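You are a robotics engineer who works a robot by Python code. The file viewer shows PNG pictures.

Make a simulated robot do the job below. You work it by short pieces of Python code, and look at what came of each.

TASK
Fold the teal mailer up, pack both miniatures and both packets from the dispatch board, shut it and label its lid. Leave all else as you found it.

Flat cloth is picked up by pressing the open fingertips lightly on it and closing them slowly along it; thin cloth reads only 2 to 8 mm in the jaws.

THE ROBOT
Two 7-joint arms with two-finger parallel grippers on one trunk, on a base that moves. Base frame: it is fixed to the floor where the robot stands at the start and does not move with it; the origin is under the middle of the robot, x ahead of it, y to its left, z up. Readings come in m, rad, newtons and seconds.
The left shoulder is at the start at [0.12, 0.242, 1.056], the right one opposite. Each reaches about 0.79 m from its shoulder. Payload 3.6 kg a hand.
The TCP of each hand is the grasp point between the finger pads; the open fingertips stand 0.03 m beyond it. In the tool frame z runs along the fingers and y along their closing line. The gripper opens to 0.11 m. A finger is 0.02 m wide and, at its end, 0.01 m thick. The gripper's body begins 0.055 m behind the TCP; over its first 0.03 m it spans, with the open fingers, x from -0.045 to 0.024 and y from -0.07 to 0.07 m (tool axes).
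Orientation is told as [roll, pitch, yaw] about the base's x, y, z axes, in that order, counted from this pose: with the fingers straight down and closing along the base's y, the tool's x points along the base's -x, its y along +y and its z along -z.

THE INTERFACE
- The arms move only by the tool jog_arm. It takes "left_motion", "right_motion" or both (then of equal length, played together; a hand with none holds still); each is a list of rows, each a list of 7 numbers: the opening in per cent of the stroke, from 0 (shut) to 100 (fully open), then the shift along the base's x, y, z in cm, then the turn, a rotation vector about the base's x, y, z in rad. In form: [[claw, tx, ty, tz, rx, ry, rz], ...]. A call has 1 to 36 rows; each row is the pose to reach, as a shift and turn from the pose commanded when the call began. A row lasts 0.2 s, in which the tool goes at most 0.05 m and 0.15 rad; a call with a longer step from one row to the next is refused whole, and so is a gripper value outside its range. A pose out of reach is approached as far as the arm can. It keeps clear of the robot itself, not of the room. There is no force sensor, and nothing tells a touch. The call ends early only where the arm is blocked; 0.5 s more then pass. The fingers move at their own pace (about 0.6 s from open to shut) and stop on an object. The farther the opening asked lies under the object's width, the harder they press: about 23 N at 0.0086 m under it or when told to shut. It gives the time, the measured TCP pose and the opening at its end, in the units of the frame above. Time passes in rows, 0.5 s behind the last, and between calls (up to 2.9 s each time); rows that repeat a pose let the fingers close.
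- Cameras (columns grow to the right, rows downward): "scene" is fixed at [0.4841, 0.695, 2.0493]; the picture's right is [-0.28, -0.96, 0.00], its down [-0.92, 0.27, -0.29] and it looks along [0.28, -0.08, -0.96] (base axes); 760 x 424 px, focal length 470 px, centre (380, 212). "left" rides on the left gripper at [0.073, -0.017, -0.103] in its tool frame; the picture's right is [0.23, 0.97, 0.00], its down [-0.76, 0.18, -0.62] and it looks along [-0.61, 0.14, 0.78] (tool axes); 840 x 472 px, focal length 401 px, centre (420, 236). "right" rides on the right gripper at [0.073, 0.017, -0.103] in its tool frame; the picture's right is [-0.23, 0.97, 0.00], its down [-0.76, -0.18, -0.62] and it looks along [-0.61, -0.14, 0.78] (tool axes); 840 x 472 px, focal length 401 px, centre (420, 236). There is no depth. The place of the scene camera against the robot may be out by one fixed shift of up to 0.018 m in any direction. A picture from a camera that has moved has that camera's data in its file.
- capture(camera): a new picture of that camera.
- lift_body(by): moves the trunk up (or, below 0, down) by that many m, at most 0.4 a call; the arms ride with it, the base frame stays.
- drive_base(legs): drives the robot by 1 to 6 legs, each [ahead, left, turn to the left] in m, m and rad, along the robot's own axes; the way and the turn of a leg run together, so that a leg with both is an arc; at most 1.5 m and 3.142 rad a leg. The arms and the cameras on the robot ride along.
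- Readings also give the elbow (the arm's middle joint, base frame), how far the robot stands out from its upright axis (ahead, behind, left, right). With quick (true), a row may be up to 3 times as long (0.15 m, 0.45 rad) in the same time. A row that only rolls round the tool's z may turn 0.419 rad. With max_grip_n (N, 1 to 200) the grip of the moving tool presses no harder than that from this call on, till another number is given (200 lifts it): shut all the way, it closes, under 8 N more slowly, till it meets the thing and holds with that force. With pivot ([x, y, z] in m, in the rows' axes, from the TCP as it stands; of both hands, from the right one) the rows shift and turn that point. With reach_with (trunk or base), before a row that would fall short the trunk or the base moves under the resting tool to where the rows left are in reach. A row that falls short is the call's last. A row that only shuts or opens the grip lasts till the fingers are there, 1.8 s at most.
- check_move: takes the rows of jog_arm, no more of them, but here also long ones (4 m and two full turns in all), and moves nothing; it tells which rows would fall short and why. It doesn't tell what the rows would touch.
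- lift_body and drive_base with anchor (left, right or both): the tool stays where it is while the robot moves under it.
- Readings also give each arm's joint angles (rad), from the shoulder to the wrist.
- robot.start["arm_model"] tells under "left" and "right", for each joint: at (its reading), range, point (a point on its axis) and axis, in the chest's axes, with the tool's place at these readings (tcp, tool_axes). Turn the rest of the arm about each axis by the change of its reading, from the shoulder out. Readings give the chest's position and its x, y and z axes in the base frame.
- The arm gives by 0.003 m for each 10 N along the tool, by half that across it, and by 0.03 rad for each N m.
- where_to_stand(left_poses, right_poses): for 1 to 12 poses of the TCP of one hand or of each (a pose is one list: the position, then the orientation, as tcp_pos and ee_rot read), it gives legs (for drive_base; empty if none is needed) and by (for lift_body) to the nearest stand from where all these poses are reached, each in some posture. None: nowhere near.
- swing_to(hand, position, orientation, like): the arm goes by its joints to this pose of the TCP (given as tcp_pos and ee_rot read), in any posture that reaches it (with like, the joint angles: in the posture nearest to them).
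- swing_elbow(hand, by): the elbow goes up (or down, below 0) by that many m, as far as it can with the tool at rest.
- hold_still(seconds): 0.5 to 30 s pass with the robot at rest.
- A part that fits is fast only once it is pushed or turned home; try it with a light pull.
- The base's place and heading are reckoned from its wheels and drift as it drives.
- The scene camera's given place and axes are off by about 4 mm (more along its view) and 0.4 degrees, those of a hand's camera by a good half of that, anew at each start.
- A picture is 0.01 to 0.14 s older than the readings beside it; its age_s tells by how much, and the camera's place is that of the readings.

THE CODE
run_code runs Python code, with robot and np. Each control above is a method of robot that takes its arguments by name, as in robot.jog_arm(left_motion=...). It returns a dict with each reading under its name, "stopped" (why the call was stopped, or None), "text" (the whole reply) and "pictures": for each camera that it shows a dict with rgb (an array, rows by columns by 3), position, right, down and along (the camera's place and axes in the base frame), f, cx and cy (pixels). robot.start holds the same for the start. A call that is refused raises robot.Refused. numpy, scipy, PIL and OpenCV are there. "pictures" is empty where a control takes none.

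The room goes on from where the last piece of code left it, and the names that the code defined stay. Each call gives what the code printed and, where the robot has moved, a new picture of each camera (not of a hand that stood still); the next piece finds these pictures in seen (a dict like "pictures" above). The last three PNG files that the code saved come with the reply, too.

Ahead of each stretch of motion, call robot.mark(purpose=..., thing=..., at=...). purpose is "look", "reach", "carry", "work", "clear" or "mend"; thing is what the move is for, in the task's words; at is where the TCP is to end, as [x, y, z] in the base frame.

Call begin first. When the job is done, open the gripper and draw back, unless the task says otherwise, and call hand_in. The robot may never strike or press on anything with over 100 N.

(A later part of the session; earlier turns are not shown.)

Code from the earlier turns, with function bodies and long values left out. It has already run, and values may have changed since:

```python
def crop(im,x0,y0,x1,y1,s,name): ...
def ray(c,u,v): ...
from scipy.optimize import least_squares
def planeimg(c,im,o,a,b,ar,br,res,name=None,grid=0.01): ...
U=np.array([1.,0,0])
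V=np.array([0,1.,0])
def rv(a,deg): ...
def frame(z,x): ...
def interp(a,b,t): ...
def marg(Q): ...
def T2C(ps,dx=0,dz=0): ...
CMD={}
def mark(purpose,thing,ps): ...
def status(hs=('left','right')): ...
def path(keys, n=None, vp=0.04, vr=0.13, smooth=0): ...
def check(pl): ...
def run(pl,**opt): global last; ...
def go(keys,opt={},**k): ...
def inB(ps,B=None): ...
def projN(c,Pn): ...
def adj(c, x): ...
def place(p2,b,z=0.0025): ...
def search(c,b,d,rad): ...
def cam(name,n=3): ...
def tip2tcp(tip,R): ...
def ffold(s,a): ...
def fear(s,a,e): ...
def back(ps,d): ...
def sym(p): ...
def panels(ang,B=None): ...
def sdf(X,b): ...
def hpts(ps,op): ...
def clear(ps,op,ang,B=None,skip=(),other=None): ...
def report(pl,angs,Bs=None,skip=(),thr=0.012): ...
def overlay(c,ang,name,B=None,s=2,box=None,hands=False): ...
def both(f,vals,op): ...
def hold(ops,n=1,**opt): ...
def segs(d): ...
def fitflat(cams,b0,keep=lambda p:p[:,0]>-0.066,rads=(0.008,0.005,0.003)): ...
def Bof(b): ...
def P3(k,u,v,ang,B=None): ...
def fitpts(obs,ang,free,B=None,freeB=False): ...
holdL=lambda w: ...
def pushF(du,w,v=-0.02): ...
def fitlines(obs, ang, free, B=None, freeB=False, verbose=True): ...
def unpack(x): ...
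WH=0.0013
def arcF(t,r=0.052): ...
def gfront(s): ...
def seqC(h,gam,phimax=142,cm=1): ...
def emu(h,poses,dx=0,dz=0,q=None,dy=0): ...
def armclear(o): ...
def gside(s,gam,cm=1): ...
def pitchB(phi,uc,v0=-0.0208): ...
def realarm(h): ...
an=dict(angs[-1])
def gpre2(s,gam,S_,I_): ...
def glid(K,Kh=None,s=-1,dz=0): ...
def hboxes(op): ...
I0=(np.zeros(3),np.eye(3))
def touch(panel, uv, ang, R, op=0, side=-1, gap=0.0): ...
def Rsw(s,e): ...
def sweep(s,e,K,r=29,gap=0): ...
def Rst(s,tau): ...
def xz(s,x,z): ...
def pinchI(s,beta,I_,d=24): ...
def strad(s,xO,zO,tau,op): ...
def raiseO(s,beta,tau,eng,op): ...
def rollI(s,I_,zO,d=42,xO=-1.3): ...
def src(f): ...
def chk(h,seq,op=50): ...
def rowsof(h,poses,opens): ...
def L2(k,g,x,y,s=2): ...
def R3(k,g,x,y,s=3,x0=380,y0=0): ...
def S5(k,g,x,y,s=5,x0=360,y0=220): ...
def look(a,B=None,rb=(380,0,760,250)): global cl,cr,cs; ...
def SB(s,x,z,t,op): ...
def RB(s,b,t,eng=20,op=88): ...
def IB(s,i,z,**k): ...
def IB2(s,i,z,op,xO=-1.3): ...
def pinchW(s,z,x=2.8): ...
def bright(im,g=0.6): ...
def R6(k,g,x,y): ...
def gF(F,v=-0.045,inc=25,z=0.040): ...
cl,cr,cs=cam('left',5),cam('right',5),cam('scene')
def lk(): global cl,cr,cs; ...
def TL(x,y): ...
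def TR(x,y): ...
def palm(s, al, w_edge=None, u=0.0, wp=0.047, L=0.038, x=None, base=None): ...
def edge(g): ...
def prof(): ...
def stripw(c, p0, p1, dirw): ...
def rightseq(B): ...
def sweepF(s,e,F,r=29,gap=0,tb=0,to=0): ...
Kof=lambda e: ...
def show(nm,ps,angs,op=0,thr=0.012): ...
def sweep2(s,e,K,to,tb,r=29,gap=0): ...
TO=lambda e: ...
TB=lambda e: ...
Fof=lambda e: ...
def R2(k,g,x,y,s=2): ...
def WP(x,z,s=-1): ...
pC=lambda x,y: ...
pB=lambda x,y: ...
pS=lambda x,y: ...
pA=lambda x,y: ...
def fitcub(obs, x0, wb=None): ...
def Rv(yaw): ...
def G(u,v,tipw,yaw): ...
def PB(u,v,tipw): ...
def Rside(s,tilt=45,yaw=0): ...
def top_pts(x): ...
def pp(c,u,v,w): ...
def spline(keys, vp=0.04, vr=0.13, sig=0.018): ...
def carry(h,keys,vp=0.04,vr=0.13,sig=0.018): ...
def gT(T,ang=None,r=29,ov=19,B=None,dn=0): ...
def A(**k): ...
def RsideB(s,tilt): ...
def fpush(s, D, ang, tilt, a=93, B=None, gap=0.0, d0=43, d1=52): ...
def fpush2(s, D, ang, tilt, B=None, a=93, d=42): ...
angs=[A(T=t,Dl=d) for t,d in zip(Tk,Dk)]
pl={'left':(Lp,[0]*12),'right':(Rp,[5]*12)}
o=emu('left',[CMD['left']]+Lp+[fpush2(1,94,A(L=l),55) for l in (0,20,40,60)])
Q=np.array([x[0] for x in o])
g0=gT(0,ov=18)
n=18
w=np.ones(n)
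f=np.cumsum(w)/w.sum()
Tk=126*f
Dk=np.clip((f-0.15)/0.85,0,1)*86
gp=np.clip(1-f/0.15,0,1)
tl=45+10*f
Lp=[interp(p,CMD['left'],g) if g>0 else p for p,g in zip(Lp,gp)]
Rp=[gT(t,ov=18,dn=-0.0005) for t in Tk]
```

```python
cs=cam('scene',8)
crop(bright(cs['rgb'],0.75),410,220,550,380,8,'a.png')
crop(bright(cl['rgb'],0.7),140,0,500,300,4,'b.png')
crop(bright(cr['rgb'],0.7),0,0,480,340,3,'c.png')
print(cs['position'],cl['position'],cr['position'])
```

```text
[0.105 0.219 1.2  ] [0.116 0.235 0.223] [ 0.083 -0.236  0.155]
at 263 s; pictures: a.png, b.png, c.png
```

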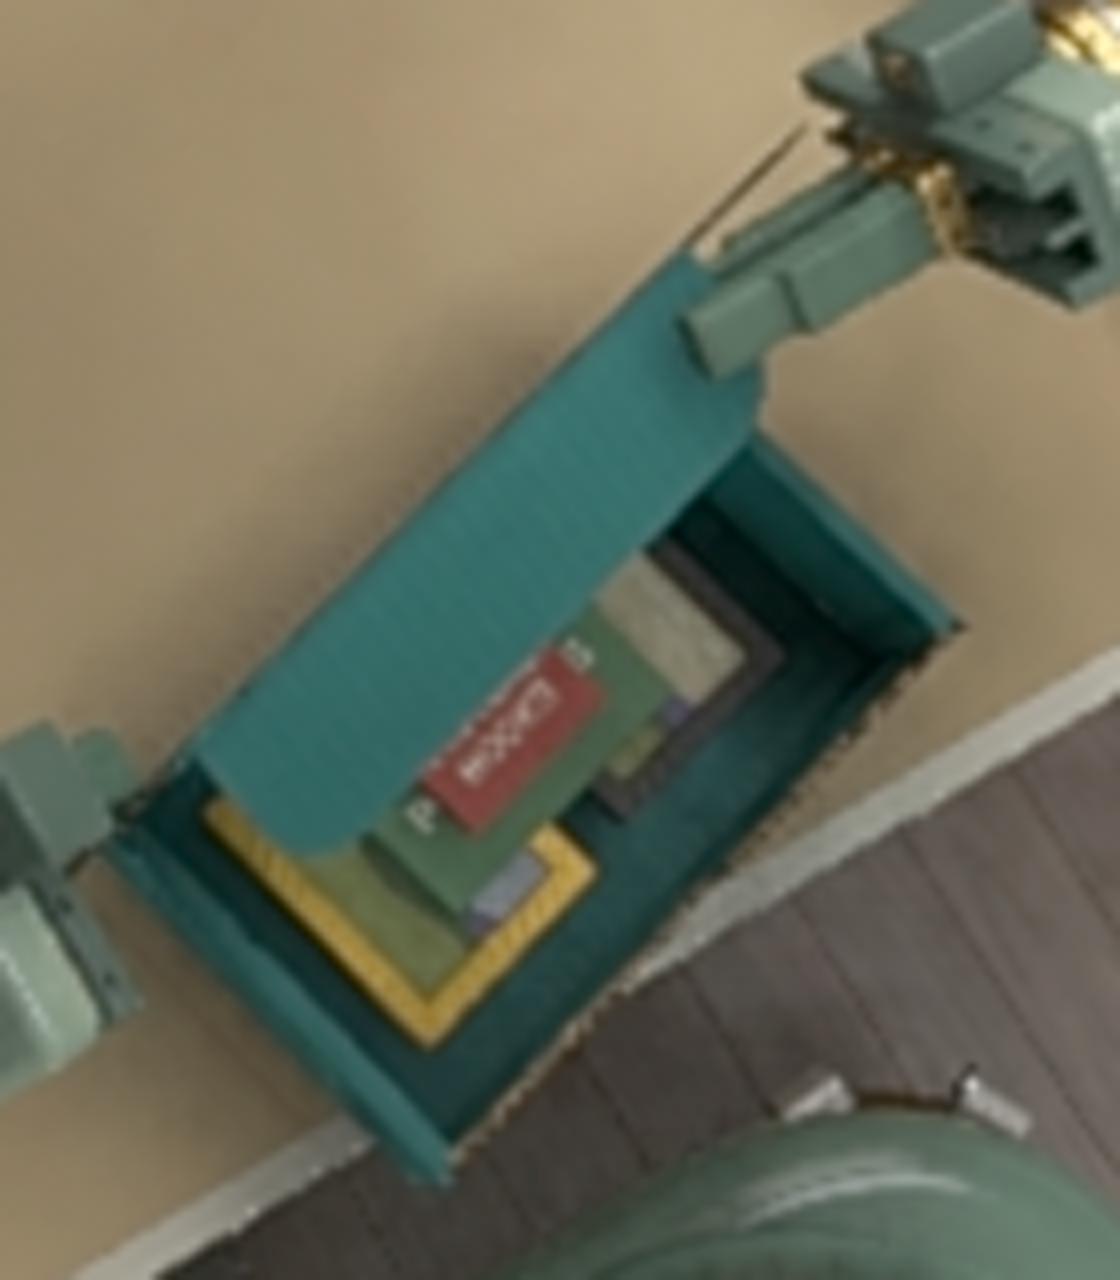

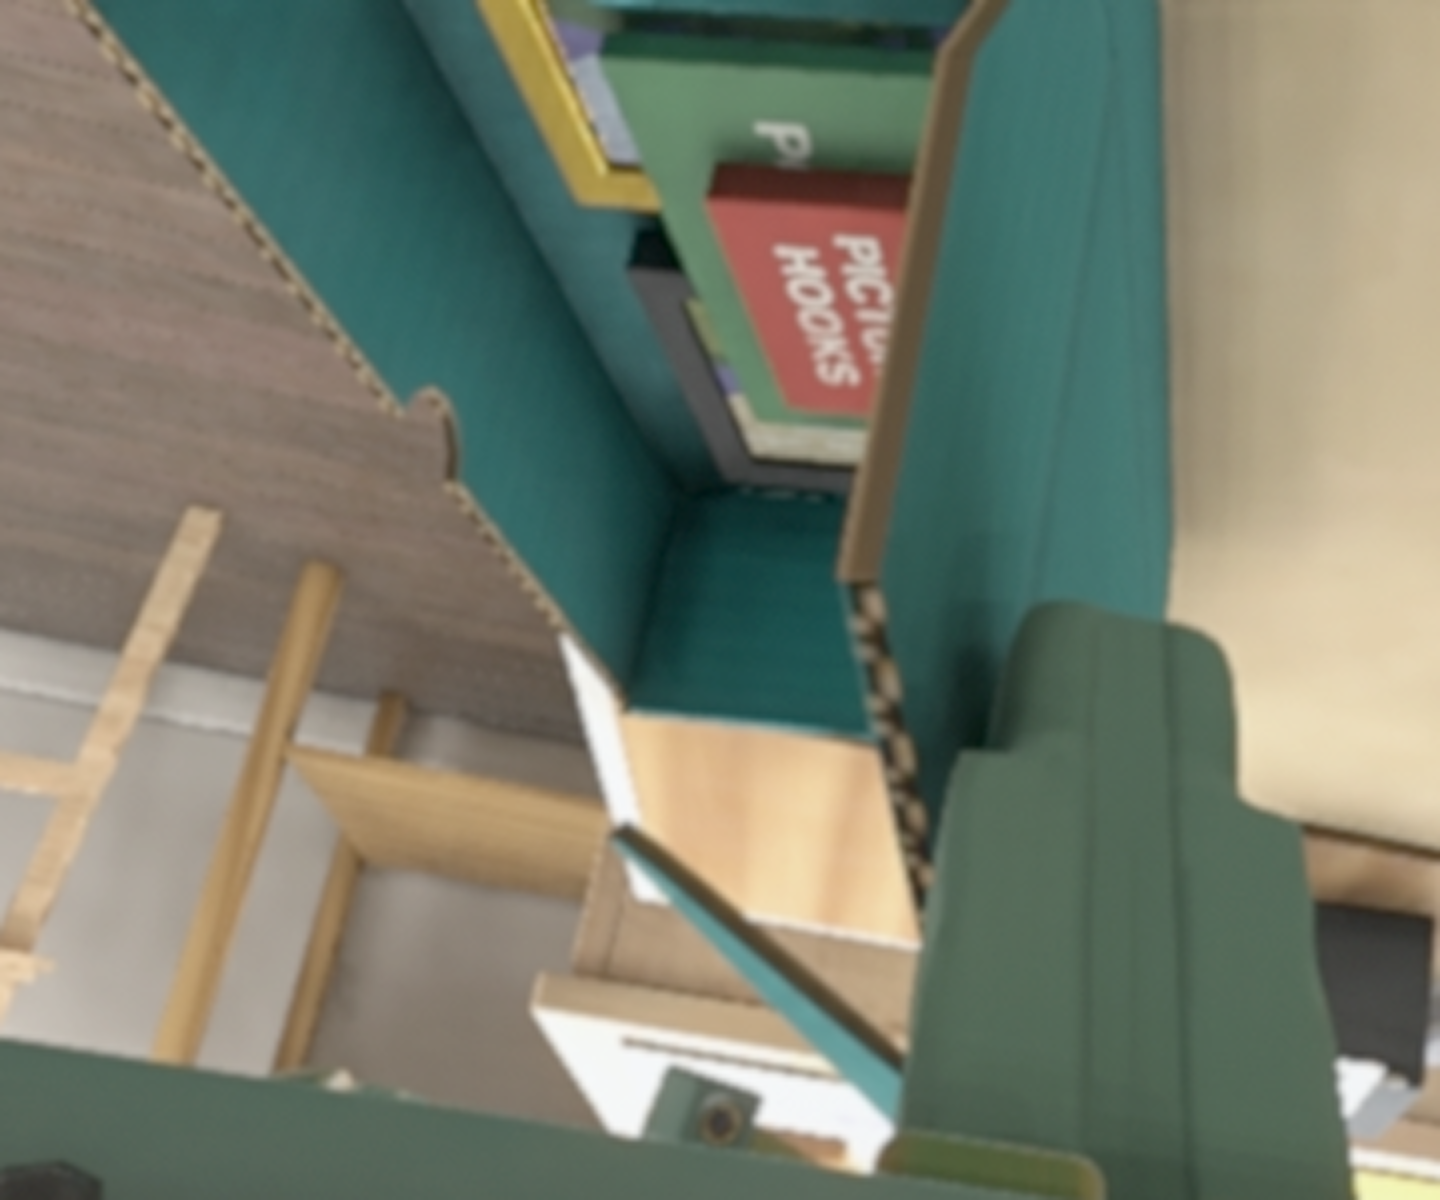

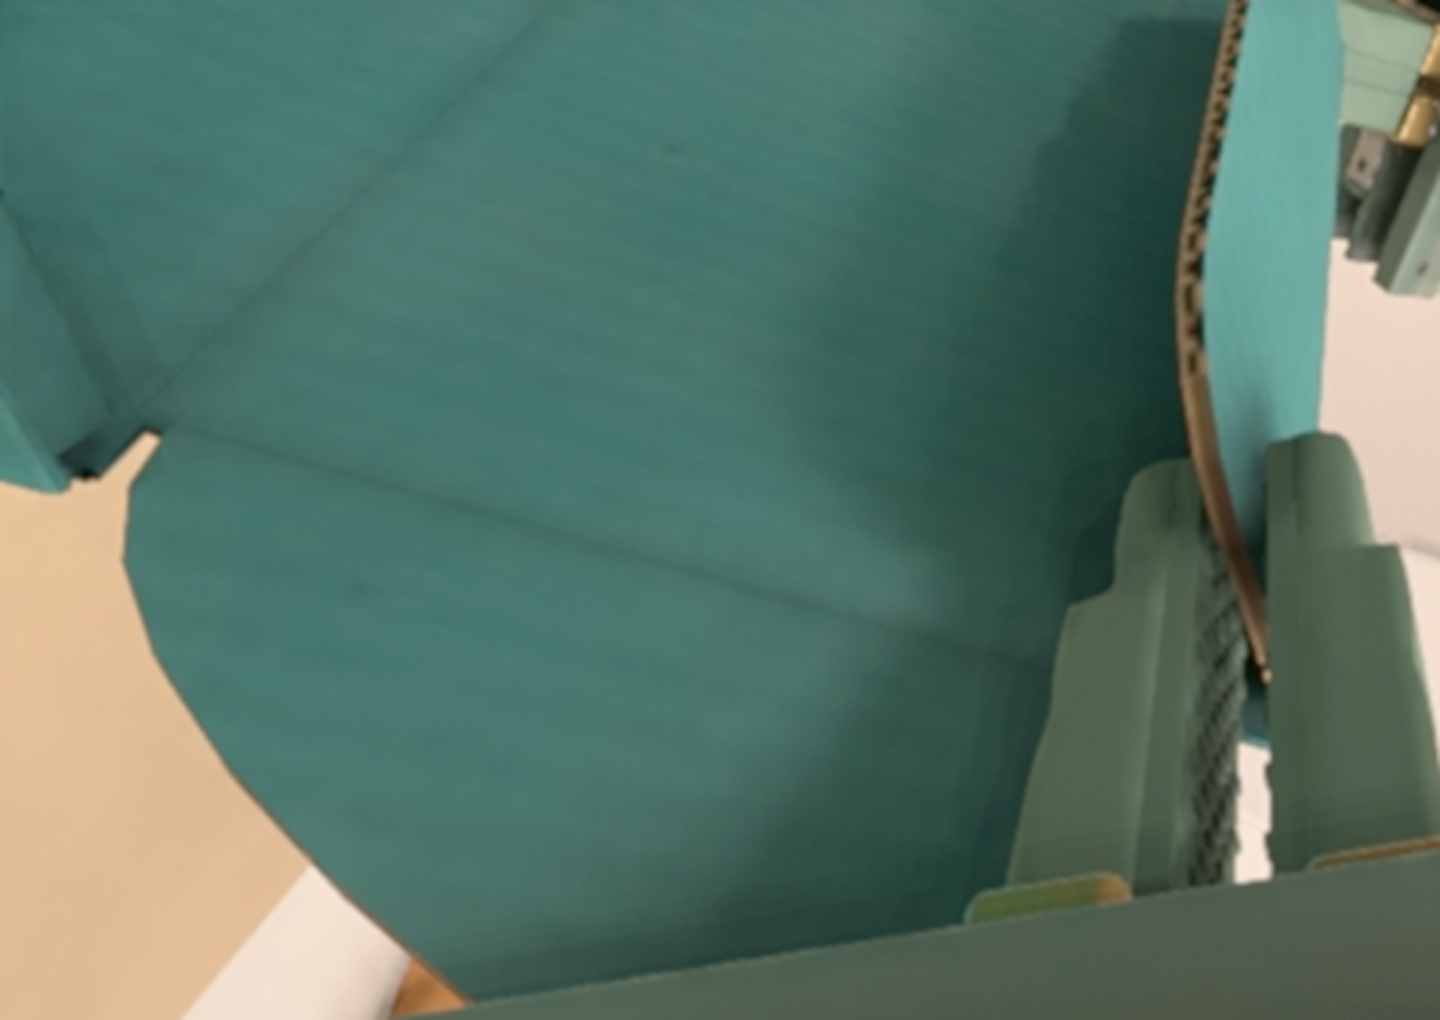

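```python
def fit6(obs,ang,free,B,six=True):
    b0=np.r_[B[0][:2],np.arctan2(B[1][1,0],B[1][0,0])]
    def mk(x):
        a=dict(ang);a.update(zip(free,x[6:]));Bq=Bof(b0+x[:3]/[1000,1000,57.3])
        if six: Bq=(Bq[0]+[0,0,x[3]/1000],Bq[1]@rv(U,x[4])@rv(V,x[5]))
        return a,Bq
    def res(x):
        a,B_=mk(x);T=panels(a,B_);r=[]
        for c,k,g,px,py in obs:
            g=np.array(g,float).reshape(-1,2);X=np.c_[g/1000,np.full(len(g),WH)]@T[k][1].T+T[k][0];wt=2 if c['f']>450 else 1
            if len(g)==1: r+=list(wt*(projN(c,X)[0][0]-[px,py]))
            else:
                o,d=ray(c,px,py);n=np.cross(X[0]-o,X[1]-o);r.append(wt*c['f']*d@n/np.linalg.norm(n))
        return np.r_[r,x[:6]*0.01,(x[6:]-[ang.get(k,0) for k in free])*0.01]
    so=least_squares(res,np.r_[np.zeros(6),[ang.get(k,0) for k in free]].astype(float),loss='soft_l1',f_scale=3);a,B_=mk(so.x)
    print({k:round(float(a[k]),1) for k in free},(B_[0]*1000).round(1),'yaw',round(np.degrees(np.arctan2(B_[1][1,0],B_[1][0,0])),2),'roll,pitch',so.x[4:6].round(1));print(so.fun[:-6-len(free)].round(1));return a,B_
S=lambda k,g,x,y:(cs,k,g,410+x/8,220+y/8);Lc=lambda k,g,x,y:(cl,k,g,140+x/4,y/4);Rc_=lambda k,g,x,y:(cr,k,g,x/3,y/3)
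Ftop=((-129.7,110),(-129.7,-110))
obs=[S('F',Ftop,480,1130),S('F',Ftop,900,678),S('Or',(-65,-175.9),958,628),S('Ol',(-65,175.9),443,1183),S('T',(259.2,97),196,752),S('T',(259.2,-97),690,252),S('Dr',(233.8,-156),803,127),S('T',((315.4,77),(315.4,-77)),400,792),S('T',((315.4,77),(315.4,-77)),720,475),
Lc('F',Ftop,90,10),Lc('F',Ftop,390,405),Lc('F',Ftop,560,625),Lc('F',(-129.7,-104.5),625,710),Lc('base',(-65,-104.5),685,492),Lc('base',((-65,100),(-65,-100)),410,10),Lc('Dl',(233.8,156),858,580),Lc('Dl',(187,156),955,52),Lc('T',((315.4,77),(315.4,-77)),622,833),
Rc_('Dr',(138,-118),130,490),Rc_('Dr',(150,-132),124,560),Rc_('Dr',(168,-145),155,655),Rc_('Dr',(187,-156),228,770),Rc_('Dr',(133,-102),160,436),Rc_('L',((129.7,100),(129.7,-100)),555,2),Rc_('L',((129.7,-102),(259,-102)),1000,658),Rc_('T',(297,-97),1212,495),Rc_('T',(310,-91),1192,372),Rc_('T',(259.2,-97),1268,680),Rc_('T',((315.4,77),(315.4,-77)),1237,2)]
a6,B6=fit6(obs,A(Dl=25),['K','L','T','Dl','Dr'],Bof([0.085,-0.035,0.26]))
a3,B3=fit6(obs,A(Dl=25),['K','L','T','Dl','Dr'],Bof([0.085,-0.035,0.26]),six=False)
for k in [(1,1),(1,-1),(-1,1),(-1,-1)]: print(k,((B6[0]+B6[1]@[k[0]*0.0665,k[1]*0.1126,0])*1000).round(1))
look(a6,B6,rb=None)
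```

```text
{'K': 87.1, 'L': 5.7, 'T': 118.3, 'Dl': -1.7, 'Dr': 32.1} [ 82.6 -33.7  -0. ] yaw 14.96 roll,pitch [0.8 1.3]
[  0.3   0.9  -1.5  -5.   -1.7  -3.9   0.8  -0.9  -0.5  -1.5  13.9  21.8  -2.2   0.8  -4.2  -1.    0.8  -0.9  -3.8  -2.7  -4.4  -0.2  -2.7   0.1
   3.9  -2.   -9.8 -12.4  -1.7  -1.7  -1.3  29.5   1.4  64.7   1.4  -0.1   2.1   2.2  -3.1  -2.6  -1.8  -2.6  -6.2  -1.    9.1   1.4]
{'K': 89.0, 'L': 1.6, 'T': 123.0, 'Dl': -2.1, 'Dr': 32.8} [ 83.7 -36.5   0. ] yaw 14.55 roll,pitch [ 0. -0.]
[ 0.2 -0.4  0.7 -4.9 -0.9 -4.7  1.8 -1.1  2.  -1.4 17.5 22.6 -1.1  1.1 -1.7 -0.3  0.1 -2.1 -3.3 -2.3 -3.1  1.7 -2.2  0.8  2.1  1.5 -4.6 -9.7 -2.4
  3.6 -1.8 39.2  1.4 79.3  1.9  1.7  1.7  1.2 -1.9  0.6 -0.3 -2.4 -4.5  8.  10.2 -1.1]
(1, 1) [117.8  92.3   0. ]
(1, -1) [ 175.8 -125.3   -3.1]
(-1, 1) [-10.7  58.    3.1]
(-1, -1) [  47.4 -159.6   -0. ]
at 263 s; pictures: a.png, b.png, c.png
```

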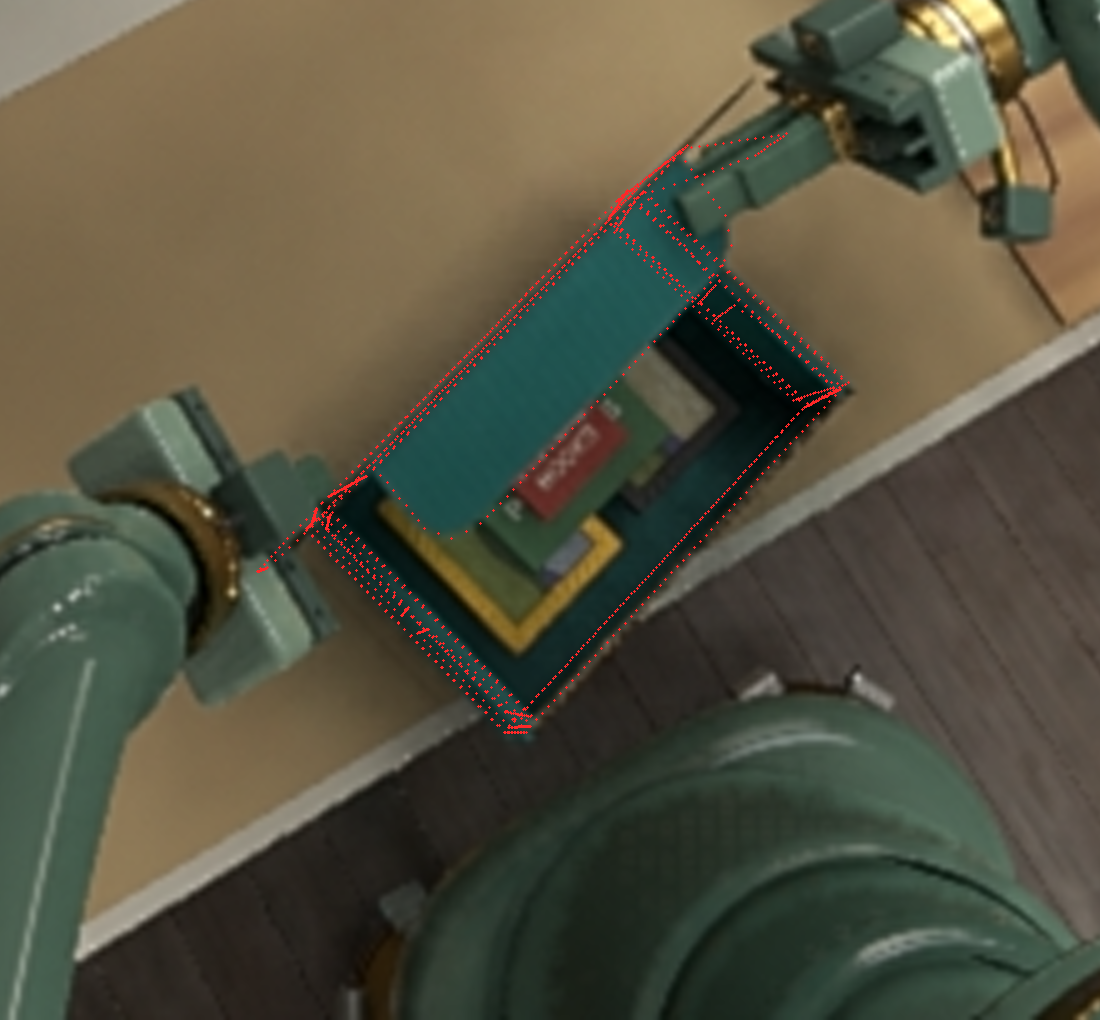

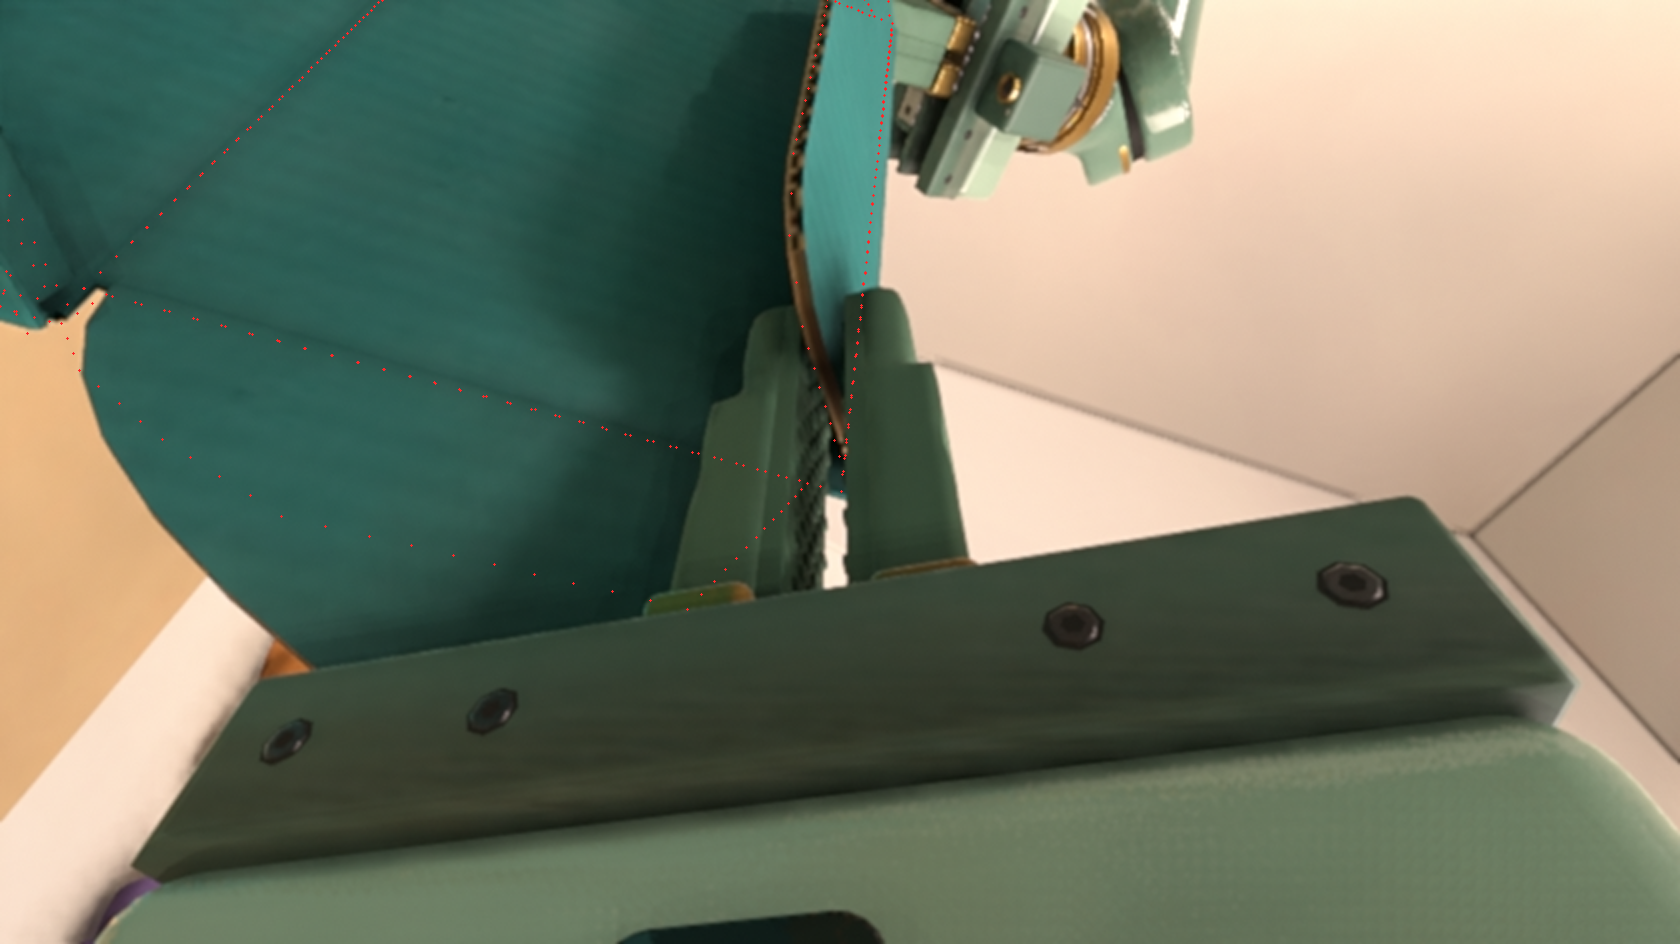

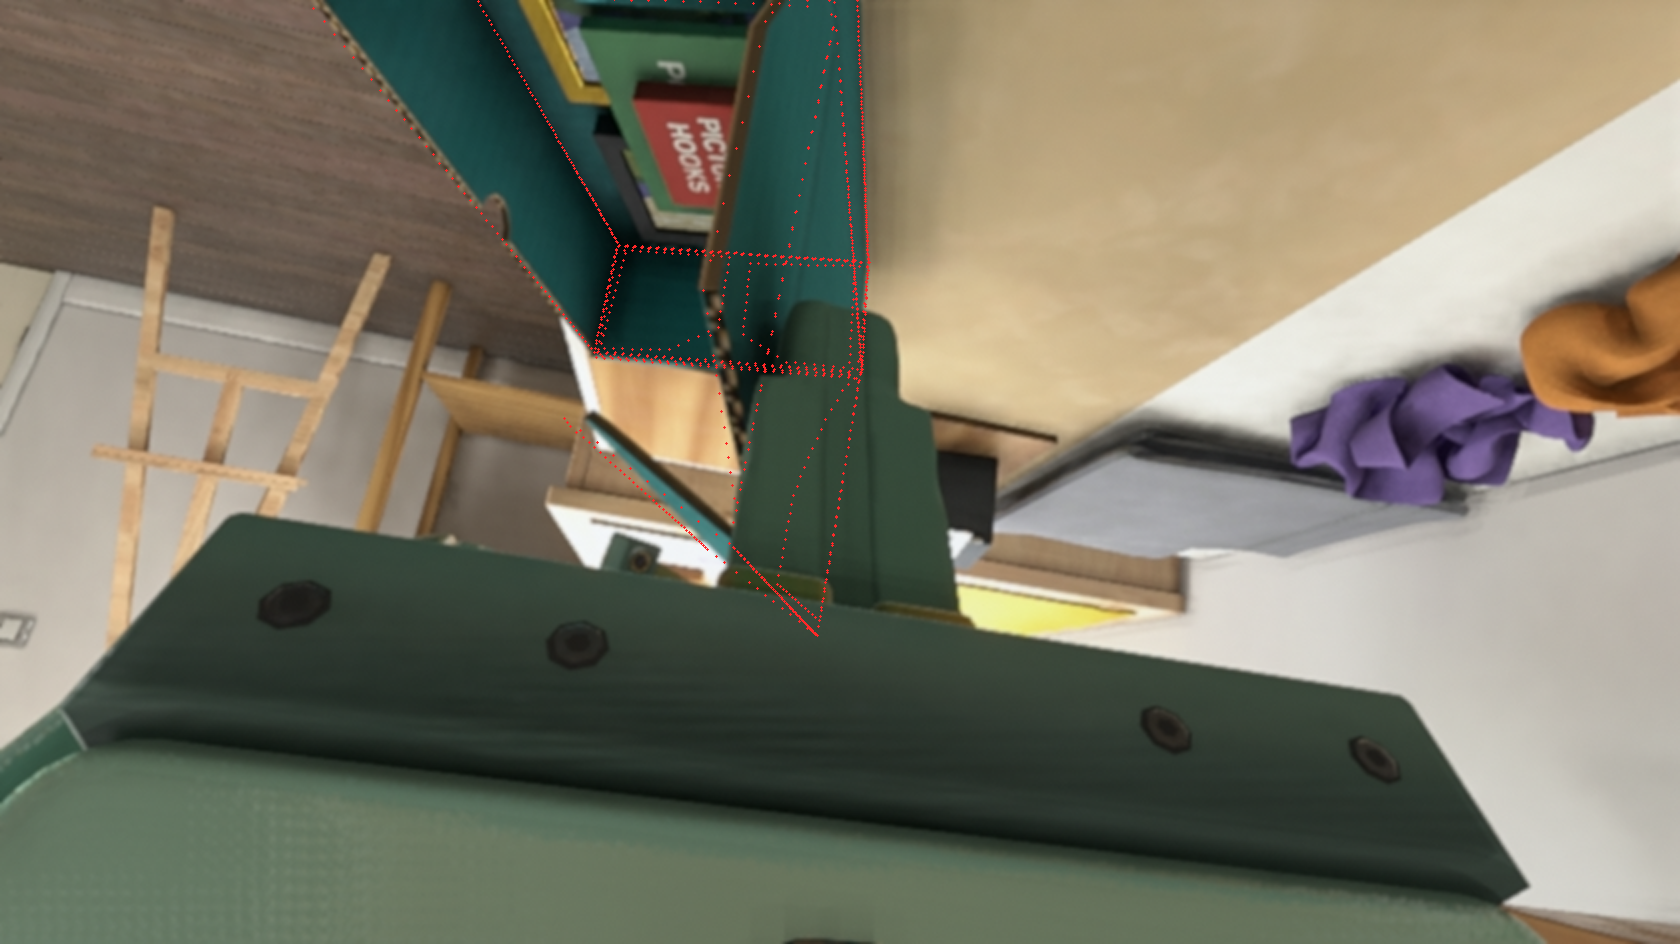

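```python
a3['Dr']=0;a3['Dl']=0
a6,B6=fit6(obs,a3,['K','L','T','Dl','Dr'],B3)
a3,B3=fit6(obs,a3,['K','L','T','Dl','Dr'],B3,six=False)
print({k:(v*1000).round(0).tolist() for k,v in hboxes(2).items()})
def gD(s,ang,B,gam=56,at=62,dt=36):
    k='Dl' if s>0 else 'Dr';P=panels(ang,B)[k];ea=P[1][:,0];ed=s*P[1][:,1];g=np.radians(gam)
    tip=P[0]+P[1]@np.array([0.1297+at/1000,s*(0.102+dt/1000),WH])
    return tip2tcp(tip,frame(-(np.sin(g)*ea+np.cos(g)*ed),-np.cos(g)*ea+np.sin(g)*ed))
Bt=Bof([0.15,-0.045,0])
for gam,at,dt in [(50,66,36),(55,62,36),(55,62,40),(58,60,40),(62,58,40)]:
  for Tt in (55,70):
    w={}
    for D,L in [(0,0),(30,0),(60,0),(75,0),(85,0),(93,0),(93,20),(93,35),(93,45)]:
        a=A(K=88,T=Tt,Dl=D,Dr=D,L=L);c=clear(gD(1,a,Bt,gam,at,dt),2.2,a,Bt,skip=('Dl',),other=(gD(-1,a,Bt,gam,at,dt),2.2))
        for k,v in c.items():
            if v[0]<0.025 and (k not in w or v[0]*1000<w[k][0]): w[k]=(round(float(v[0])*1000,1),v[1],D,L)
    print(gam,at,dt,Tt,w)
```

```text
{'K': 87.1, 'L': 5.7, 'T': 118.3, 'Dl': -1.7, 'Dr': 32.1} [ 82.6 -33.7  -0. ] yaw 14.96 roll,pitch [0.8 1.3]
[  0.3   0.9  -1.5  -5.   -1.7  -3.9   0.8  -0.9  -0.5  -1.5  13.9  21.8  -2.2   0.8  -4.2  -1.    0.8  -0.9  -3.8  -2.7  -4.4  -0.2  -2.7   0.1
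   3.9  -2.   -9.8 -12.4  -1.7  -1.7  -1.3  29.5   1.4  64.7   1.4  -0.1   2.1   2.2  -3.1  -2.6  -1.8  -2.6  -6.2  -1.    9.1   1.4]
{'K': 89.0, 'L': 1.6, 'T': 123.0, 'Dl': -2.1, 'Dr': 32.8} [ 83.7 -36.5   0. ] yaw 14.55 roll,pitch [ 0. -0.]
[ 0.2 -0.4  0.7 -4.9 -0.9 -4.7  1.8 -1.1  2.  -1.4 17.5 22.6 -1.1  1.1 -1.7 -0.3  0.1 -2.1 -3.3 -2.3 -3.1  1.7 -2.2  0.8  2.1  1.5 -4.6 -9.7 -2.4
  3.6 -1.8 39.2  1.4 79.3  1.9  1.7  1.7  1.2 -1.9  0.6 -0.3 -2.4 -4.5  8.  10.2 -1.1]
{'body': [[-24.0, 24.0], [-66.0, 66.0], [-125.0, -55.0]], 'block': [[-48.0, -24.0], [-20.0, 20.0], [-100.0, -55.0]], 'wrist': [[-47.0, 47.0], [-47.0, 47.0], [-230.0, -140.0]], 'cam': [[24.0, 100.0], [-35.0, 35.0], [-135.0, -92.0]], 'tip+': [[-10.0, 10.0], [1.0, 11.0], [0.0, 30.0]], 'fin+': [[-10.0, 10.0], [1.0, 16.0], [-42.0, 0.0]], 'brk+': [[-12.0, 12.0], [1.0, 19.0], [-55.0, -42.0]], 'tip-': [[-10.0, 10.0], [-11.0, -1.0], [0.0, 30.0]], 'fin-': [[-10.0, 10.0], [-16.0, -1.0], [-42.0, 0.0]], 'brk-': [[-12.0, 12.0], [-19.0, -1.0], [-55.0, -42.0]], 'neck': [[-36.0, 36.0], [-36.0, 36.0], [-140.0, -110.0]]}
50 66 36 55 {'T': (6.1, 'block', 93, 0), 'Ol': (11.8, 'tip+', 93, 45), 'Sl': (10.7, 'tip+', 93, 45), 'Il': (11.8, 'tip+', 93, 45), 'F': (19.9, 'fin+', 93, 45), 'EFl': (19.7, 'tip+', 93, 45), 'table': (2.7, 'cam', 93, 45)}
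50 66 36 70 {'T': (9.2, 'block', 93, 0), 'Ol': (11.8, 'tip+', 93, 45), 'Sl': (10.7, 'tip+', 93, 45), 'Il': (11.8, 'tip+', 93, 45), 'F': (19.9, 'fin+', 93, 45), 'EFl': (19.7, 'tip+', 93, 45), 'table': (2.7, 'cam', 93, 45)}
55 62 36 55 {'T': (-0.5, 'block', 93, 0), 'Ol': (9.1, 'tip+', 93, 45), 'Sl': (7.9, 'tip+', 93, 45), 'Il': (9.1, 'tip+', 93, 45), 'F': (22.7, 'fin+', 93, 45), 'EFl': (19.2, 'tip+', 93, 45), 'table': (11.7, 'cam', 93, 45)}
55 62 36 70 {'T': (3.2, 'block', 93, 45), 'Ol': (9.1, 'tip+', 93, 45), 'Sl': (7.9, 'tip+', 93, 45), 'Il': (9.1, 'tip+', 93, 45), 'F': (22.7, 'fin+', 93, 45), 'EFl': (19.2, 'tip+', 93, 45), 'table': (11.7, 'cam', 93, 45)}
55 62 40 55 {'T': (2.8, 'block', 93, 0), 'Ol': (6.6, 'tip+', 93, 45), 'Sl': (5.2, 'tip+', 93, 45), 'Il': (6.4, 'tip+', 93, 45), 'F': (19.4, 'fin+', 93, 45), 'EFl': (16.0, 'tip+', 93, 45), 'table': (9.0, 'cam', 93, 45)}
55 62 40 70 {'T': (5.2, 'block', 93, 0), 'Ol': (6.6, 'tip+', 93, 45), 'Sl': (5.2, 'tip+', 93, 45), 'Il': (6.4, 'tip+', 93, 45), 'F': (19.4, 'fin+', 93, 45), 'EFl': (16.0, 'tip+', 93, 45), 'table': (9.0, 'cam', 93, 45)}
58 60 40 55 {'T': (-0.6, 'block', 93, 45), 'Ol': (5.4, 'tip+', 93, 45), 'Sl': (4.0, 'tip+', 93, 45), 'Il': (5.0, 'tip+', 93, 45), 'F': (21.4, 'fin+', 93, 45), 'EFl': (15.9, 'tip+', 93, 45), 'EKl': (24.1, 'tip+', 93, 45), 'table': (15.0, 'cam', 93, 45)}
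58 60 40 70 {'T': (2.2, 'block', 93, 45), 'Ol': (5.4, 'tip+', 93, 45), 'Sl': (4.0, 'tip+', 93, 45), 'Il': (5.0, 'tip+', 93, 45), 'F': (21.4, 'fin+', 93, 45), 'EFl': (15.9, 'tip+', 93, 45), 'EKl': (24.1, 'tip+', 93, 45), 'table': (15.0, 'cam', 93, 45)}
62 58 40 55 {'T': (-4.8, 'block', 93, 0), 'Ol': (4.5, 'tip+', 93, 45), 'Sl': (2.7, 'tip+', 93, 45), 'Il': (3.7, 'tip+', 93, 45), 'F': (24.4, 'fin+', 93, 45), 'EFl': (16.3, 'tip+', 93, 45), 'EKl': (22.6, 'tip+', 93, 45), 'table': (23.7, 'cam', 93, 45)}
62 58 40 70 {'T': (-1.5, 'block', 93, 45), 'Ol': (4.5, 'tip+', 93, 45), 'Sl': (2.7, 'tip+', 93, 45), 'Il': (3.7, 'tip+', 93, 45), 'F': (24.4, 'fin+', 93, 45), 'EFl': (16.3, 'tip+', 93, 45), 'EKl': (22.6, 'tip+', 93, 45), 'table': (23.7, 'cam', 93, 45)}
at 263 s; pictures: none, as the robot has not moved
```

```python
obs2=[o for o in obs if not(o[1]=='Dr' and o[0] is cr and o[2]!=(133,-102))]
a3['Dr']=0
a6,B6=fit6(obs2,a3,['K','L','T','Dl','Dr'],B3)
a3,B3=fit6(obs2,a3,['K','L','T','Dl','Dr'],B3,six=False)
P=panels(a3,B3)['Dr']
planeimg(cr,bright(cr['rgb']),P[0]+P[1]@[0.1297,-0.102,WH+0.0012],P[1][:,0],-P[1][:,1],(-0.02,0.14),(-0.02,0.07),0.00015,'a.png',grid=0.01)
def both(B0,B1,a0,gam=53,at=64,dt=38,Lend=43,n1=16,n2=7):
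    out=[];b0=np.r_[B0[0][:2],np.arctan2(B0[1][1,0],B0[1][0,0])];b1=np.r_[B1[0][:2],np.arctan2(B1[1][1,0],B1[1][0,0])]
    for t in np.linspace(0,1,n1+1):
        a=dict(a0);a.update(Dl=93*t,Dr=93*t,T=62);out.append((a,Bof(b0+(b1-b0)*t)))
    for t in np.linspace(0,1,n2+1)[1:]:
        a=dict(a);a['L']=a0['L']+(Lend-a0['L'])*t;out.append((a,B1))
    return out,[gD(1,a,B,gam,at,dt) for a,B in out],[gD(-1,a,B,gam,at,dt) for a,B in out]
for ub,vb in [(0.13,-0.04),(0.16,-0.04),(0.19,-0.04),(0.16,-0.07)]:
    st,Lp,Rp=both(B3,Bof([ub,vb,0]),a3)
    for h,ps in (('left',Lp),('right',Rp)):
        o=emu(h,[CMD[h]]+ps);Q=np.array([x[0] for x in o]);print(ub,vb,h,'err %.4f'%max(x[1] for x in o),'marg %.2f'%marg(Q).min(),Q[-1].round(2),'elbow',o[-1][2].round(2),'wrist',o[-1][3].round(3),{k:v[0] for k,v in armclear(o).items() if v[0]<0.08})
```

```text
{'K': 87.1, 'L': 5.7, 'T': 118.3, 'Dl': -1.7, 'Dr': 32.1} [ 82.6 -33.7  -0. ] yaw 14.96 roll,pitch [0.8 1.3]
[  0.3   0.9  -1.5  -5.   -1.7  -3.9   0.8  -0.9  -0.5  -1.5  13.9  21.8  -2.2   0.8  -4.2  -1.    0.8  -0.9  -3.8  -2.7  -4.4  -0.2  -2.7   0.1
   3.9  -2.   -9.8 -12.4  -1.7  -1.7  -1.3  29.5   1.4  64.7   1.4  -0.1   2.1   2.2  -3.1  -2.6  -1.8  -2.6  -6.2  -1.    9.1   1.4]
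{'K': 89.0, 'L': 1.6, 'T': 123.0, 'Dl': -2.1, 'Dr': 32.8} [ 83.7 -36.5   0. ] yaw 14.55 roll,pitch [ 0. -0.]
[ 0.2 -0.4  0.6 -4.9 -0.9 -4.7  1.8 -1.1  2.  -1.4 17.5 22.6 -1.1  1.1 -1.7 -0.3  0.1 -2.1 -3.3 -2.3 -3.1  1.7 -2.2  0.8  2.1  1.5 -4.6 -9.7 -2.4
  3.6 -1.8 39.2  1.4 79.3  1.9  1.7  1.7  1.2 -1.9  0.6 -0.3 -2.4 -4.5  8.  10.2 -1.1]
0.13 -0.04 left err 0.0000 marg 0.44 [ 0.38  0.53 -1.31  1.78 -0.56 -1.46  2.18] elbow [-0.2   0.31  0.21] wrist [-0.089  0.053  0.129] {}
0.13 -0.04 right err 0.0000 marg 0.29 [ 0.07  0.22 -0.9   1.69 -0.92 -1.09  1.82] elbow [-0.27 -0.35  0.17] wrist [-0.089 -0.133  0.129] {'disp': 0.076}
0.16 -0.04 left err 0.0000 marg 0.51 [ 0.42  0.5  -1.28  1.7  -0.55 -1.38  2.15] elbow [-0.18  0.3   0.22] wrist [-0.059  0.053  0.129] {}
0.16 -0.04 right err 0.0000 marg 0.29 [ 0.13  0.19 -0.87  1.61 -0.9  -1.04  1.79] elbow [-0.25 -0.35  0.17] wrist [-0.059 -0.133  0.129] {'disp': 0.076}
0.19 -0.04 left err 0.0000 marg 0.57 [ 0.47  0.47 -1.25  1.62 -0.55 -1.3   2.13] elbow [-0.17  0.29  0.22] wrist [-0.029  0.053  0.129] {}
0.19 -0.04 right err 0.0000 marg 0.29 [ 0.2   0.16 -0.84  1.53 -0.89 -0.99  1.78] elbow [-0.23 -0.34  0.17] wrist [-0.029 -0.133  0.129] {'disp': 0.076}
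0.16 -0.07 left err 0.0000 marg 0.51 [ 0.47  0.43 -1.34  1.66 -0.51 -1.45  2.17] elbow [-0.17  0.28  0.21] wrist [-0.059  0.023  0.129] {}
0.16 -0.07 right err 0.0000 marg 0.34 [ 0.07  0.22 -0.76  1.67 -0.93 -0.93  1.73] elbow [-0.27 -0.36  0.17] wrist [-0.059 -0.163  0.129] {'disp': 0.076}
at 263 s; pictures: a.png
```

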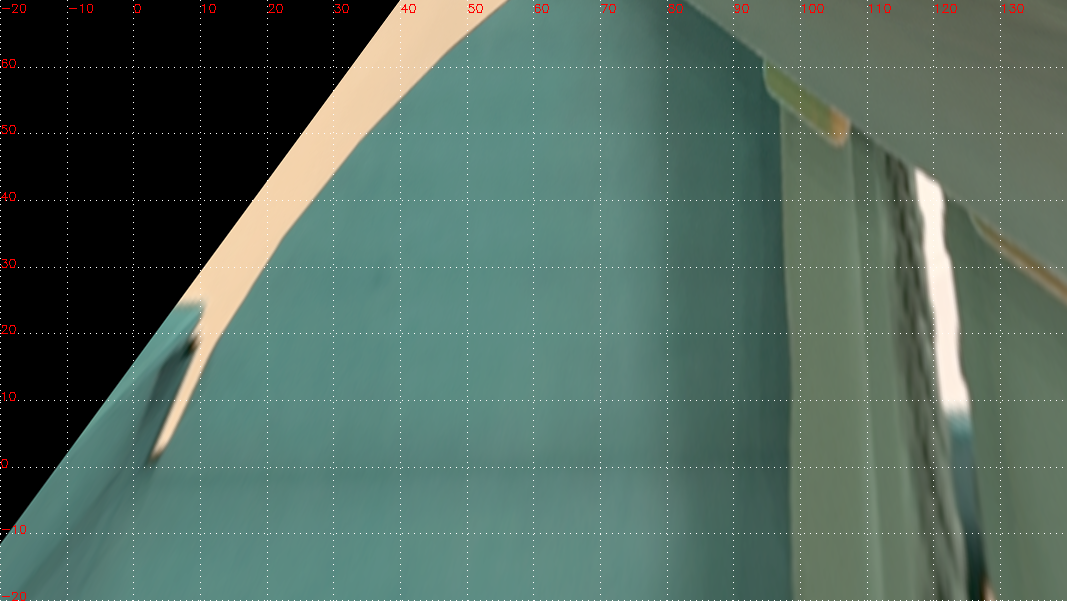

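```python
obs2=[o for o in obs if not(o[1]=='Dr' and o[0]['f']<450 and o[2]!=(133,-102))]
a3['Dr']=0
a6,B6=fit6(obs2,a3,['K','L','T','Dl','Dr'],B3)
a3,B3=fit6(obs2,a3,['K','L','T','Dl','Dr'],B3,six=False)
P=panels(a3,B3)['Dr']
planeimg(cr,bright(cr['rgb']),P[0]+P[1]@[0.1297,-0.102,WH+0.0012],P[1][:,0],-P[1][:,1],(-0.02,0.14),(-0.02,0.07),0.00015,'a.png',grid=0.01)
overlay(cl,a3,'b.png',B=B3,s=2)
overlay(cs,a3,'c.png',B=B3,s=6,box=(400,220,560,390))
```

```text
{'K': 90.4, 'L': 0.1, 'T': 122.7, 'Dl': -2.1, 'Dr': -0.5} [ 83.6 -35.7   0.4] yaw 14.71 roll,pitch [0.1 0.8]
[ 0.6  0.4 -0.2 -5.5 -1.5 -4.8  0.6 -1.3  0.3 -1.9  1.2 -1.4 -0.7  1.8 -2.5 -0.7 -0.  -1.3 -2.4 -2.4 -2.4  0.8 -0.8 -1.4  1.2 -1.5 -5.1  1.  -1.4
 -0.  -2.  -0.1  0.9 -2.  -2.9  5.2 10.6 -0.2]
{'K': 90.2, 'L': -0.7, 'T': 123.6, 'Dl': -2.7, 'Dr': -0.7} [ 83.7 -35.9   0. ] yaw 14.76 roll,pitch [-0.  0.]
[ 0.  -0.1  0.1 -5.  -1.  -4.3  0.8 -1.1  0.5 -1.8  1.3 -1.5 -0.6  2.  -1.9 -0.3  0.3 -1.7 -3.4 -2.  -3.3  1.7 -0.7 -0.6  0.9 -0.8 -4.6  2.5 -1.9
 -0.  -1.4  0.4  1.2 -2.1 -2.4  6.8 10.5 -0.5]
at 263 s; pictures: a.png, b.png, c.png
```

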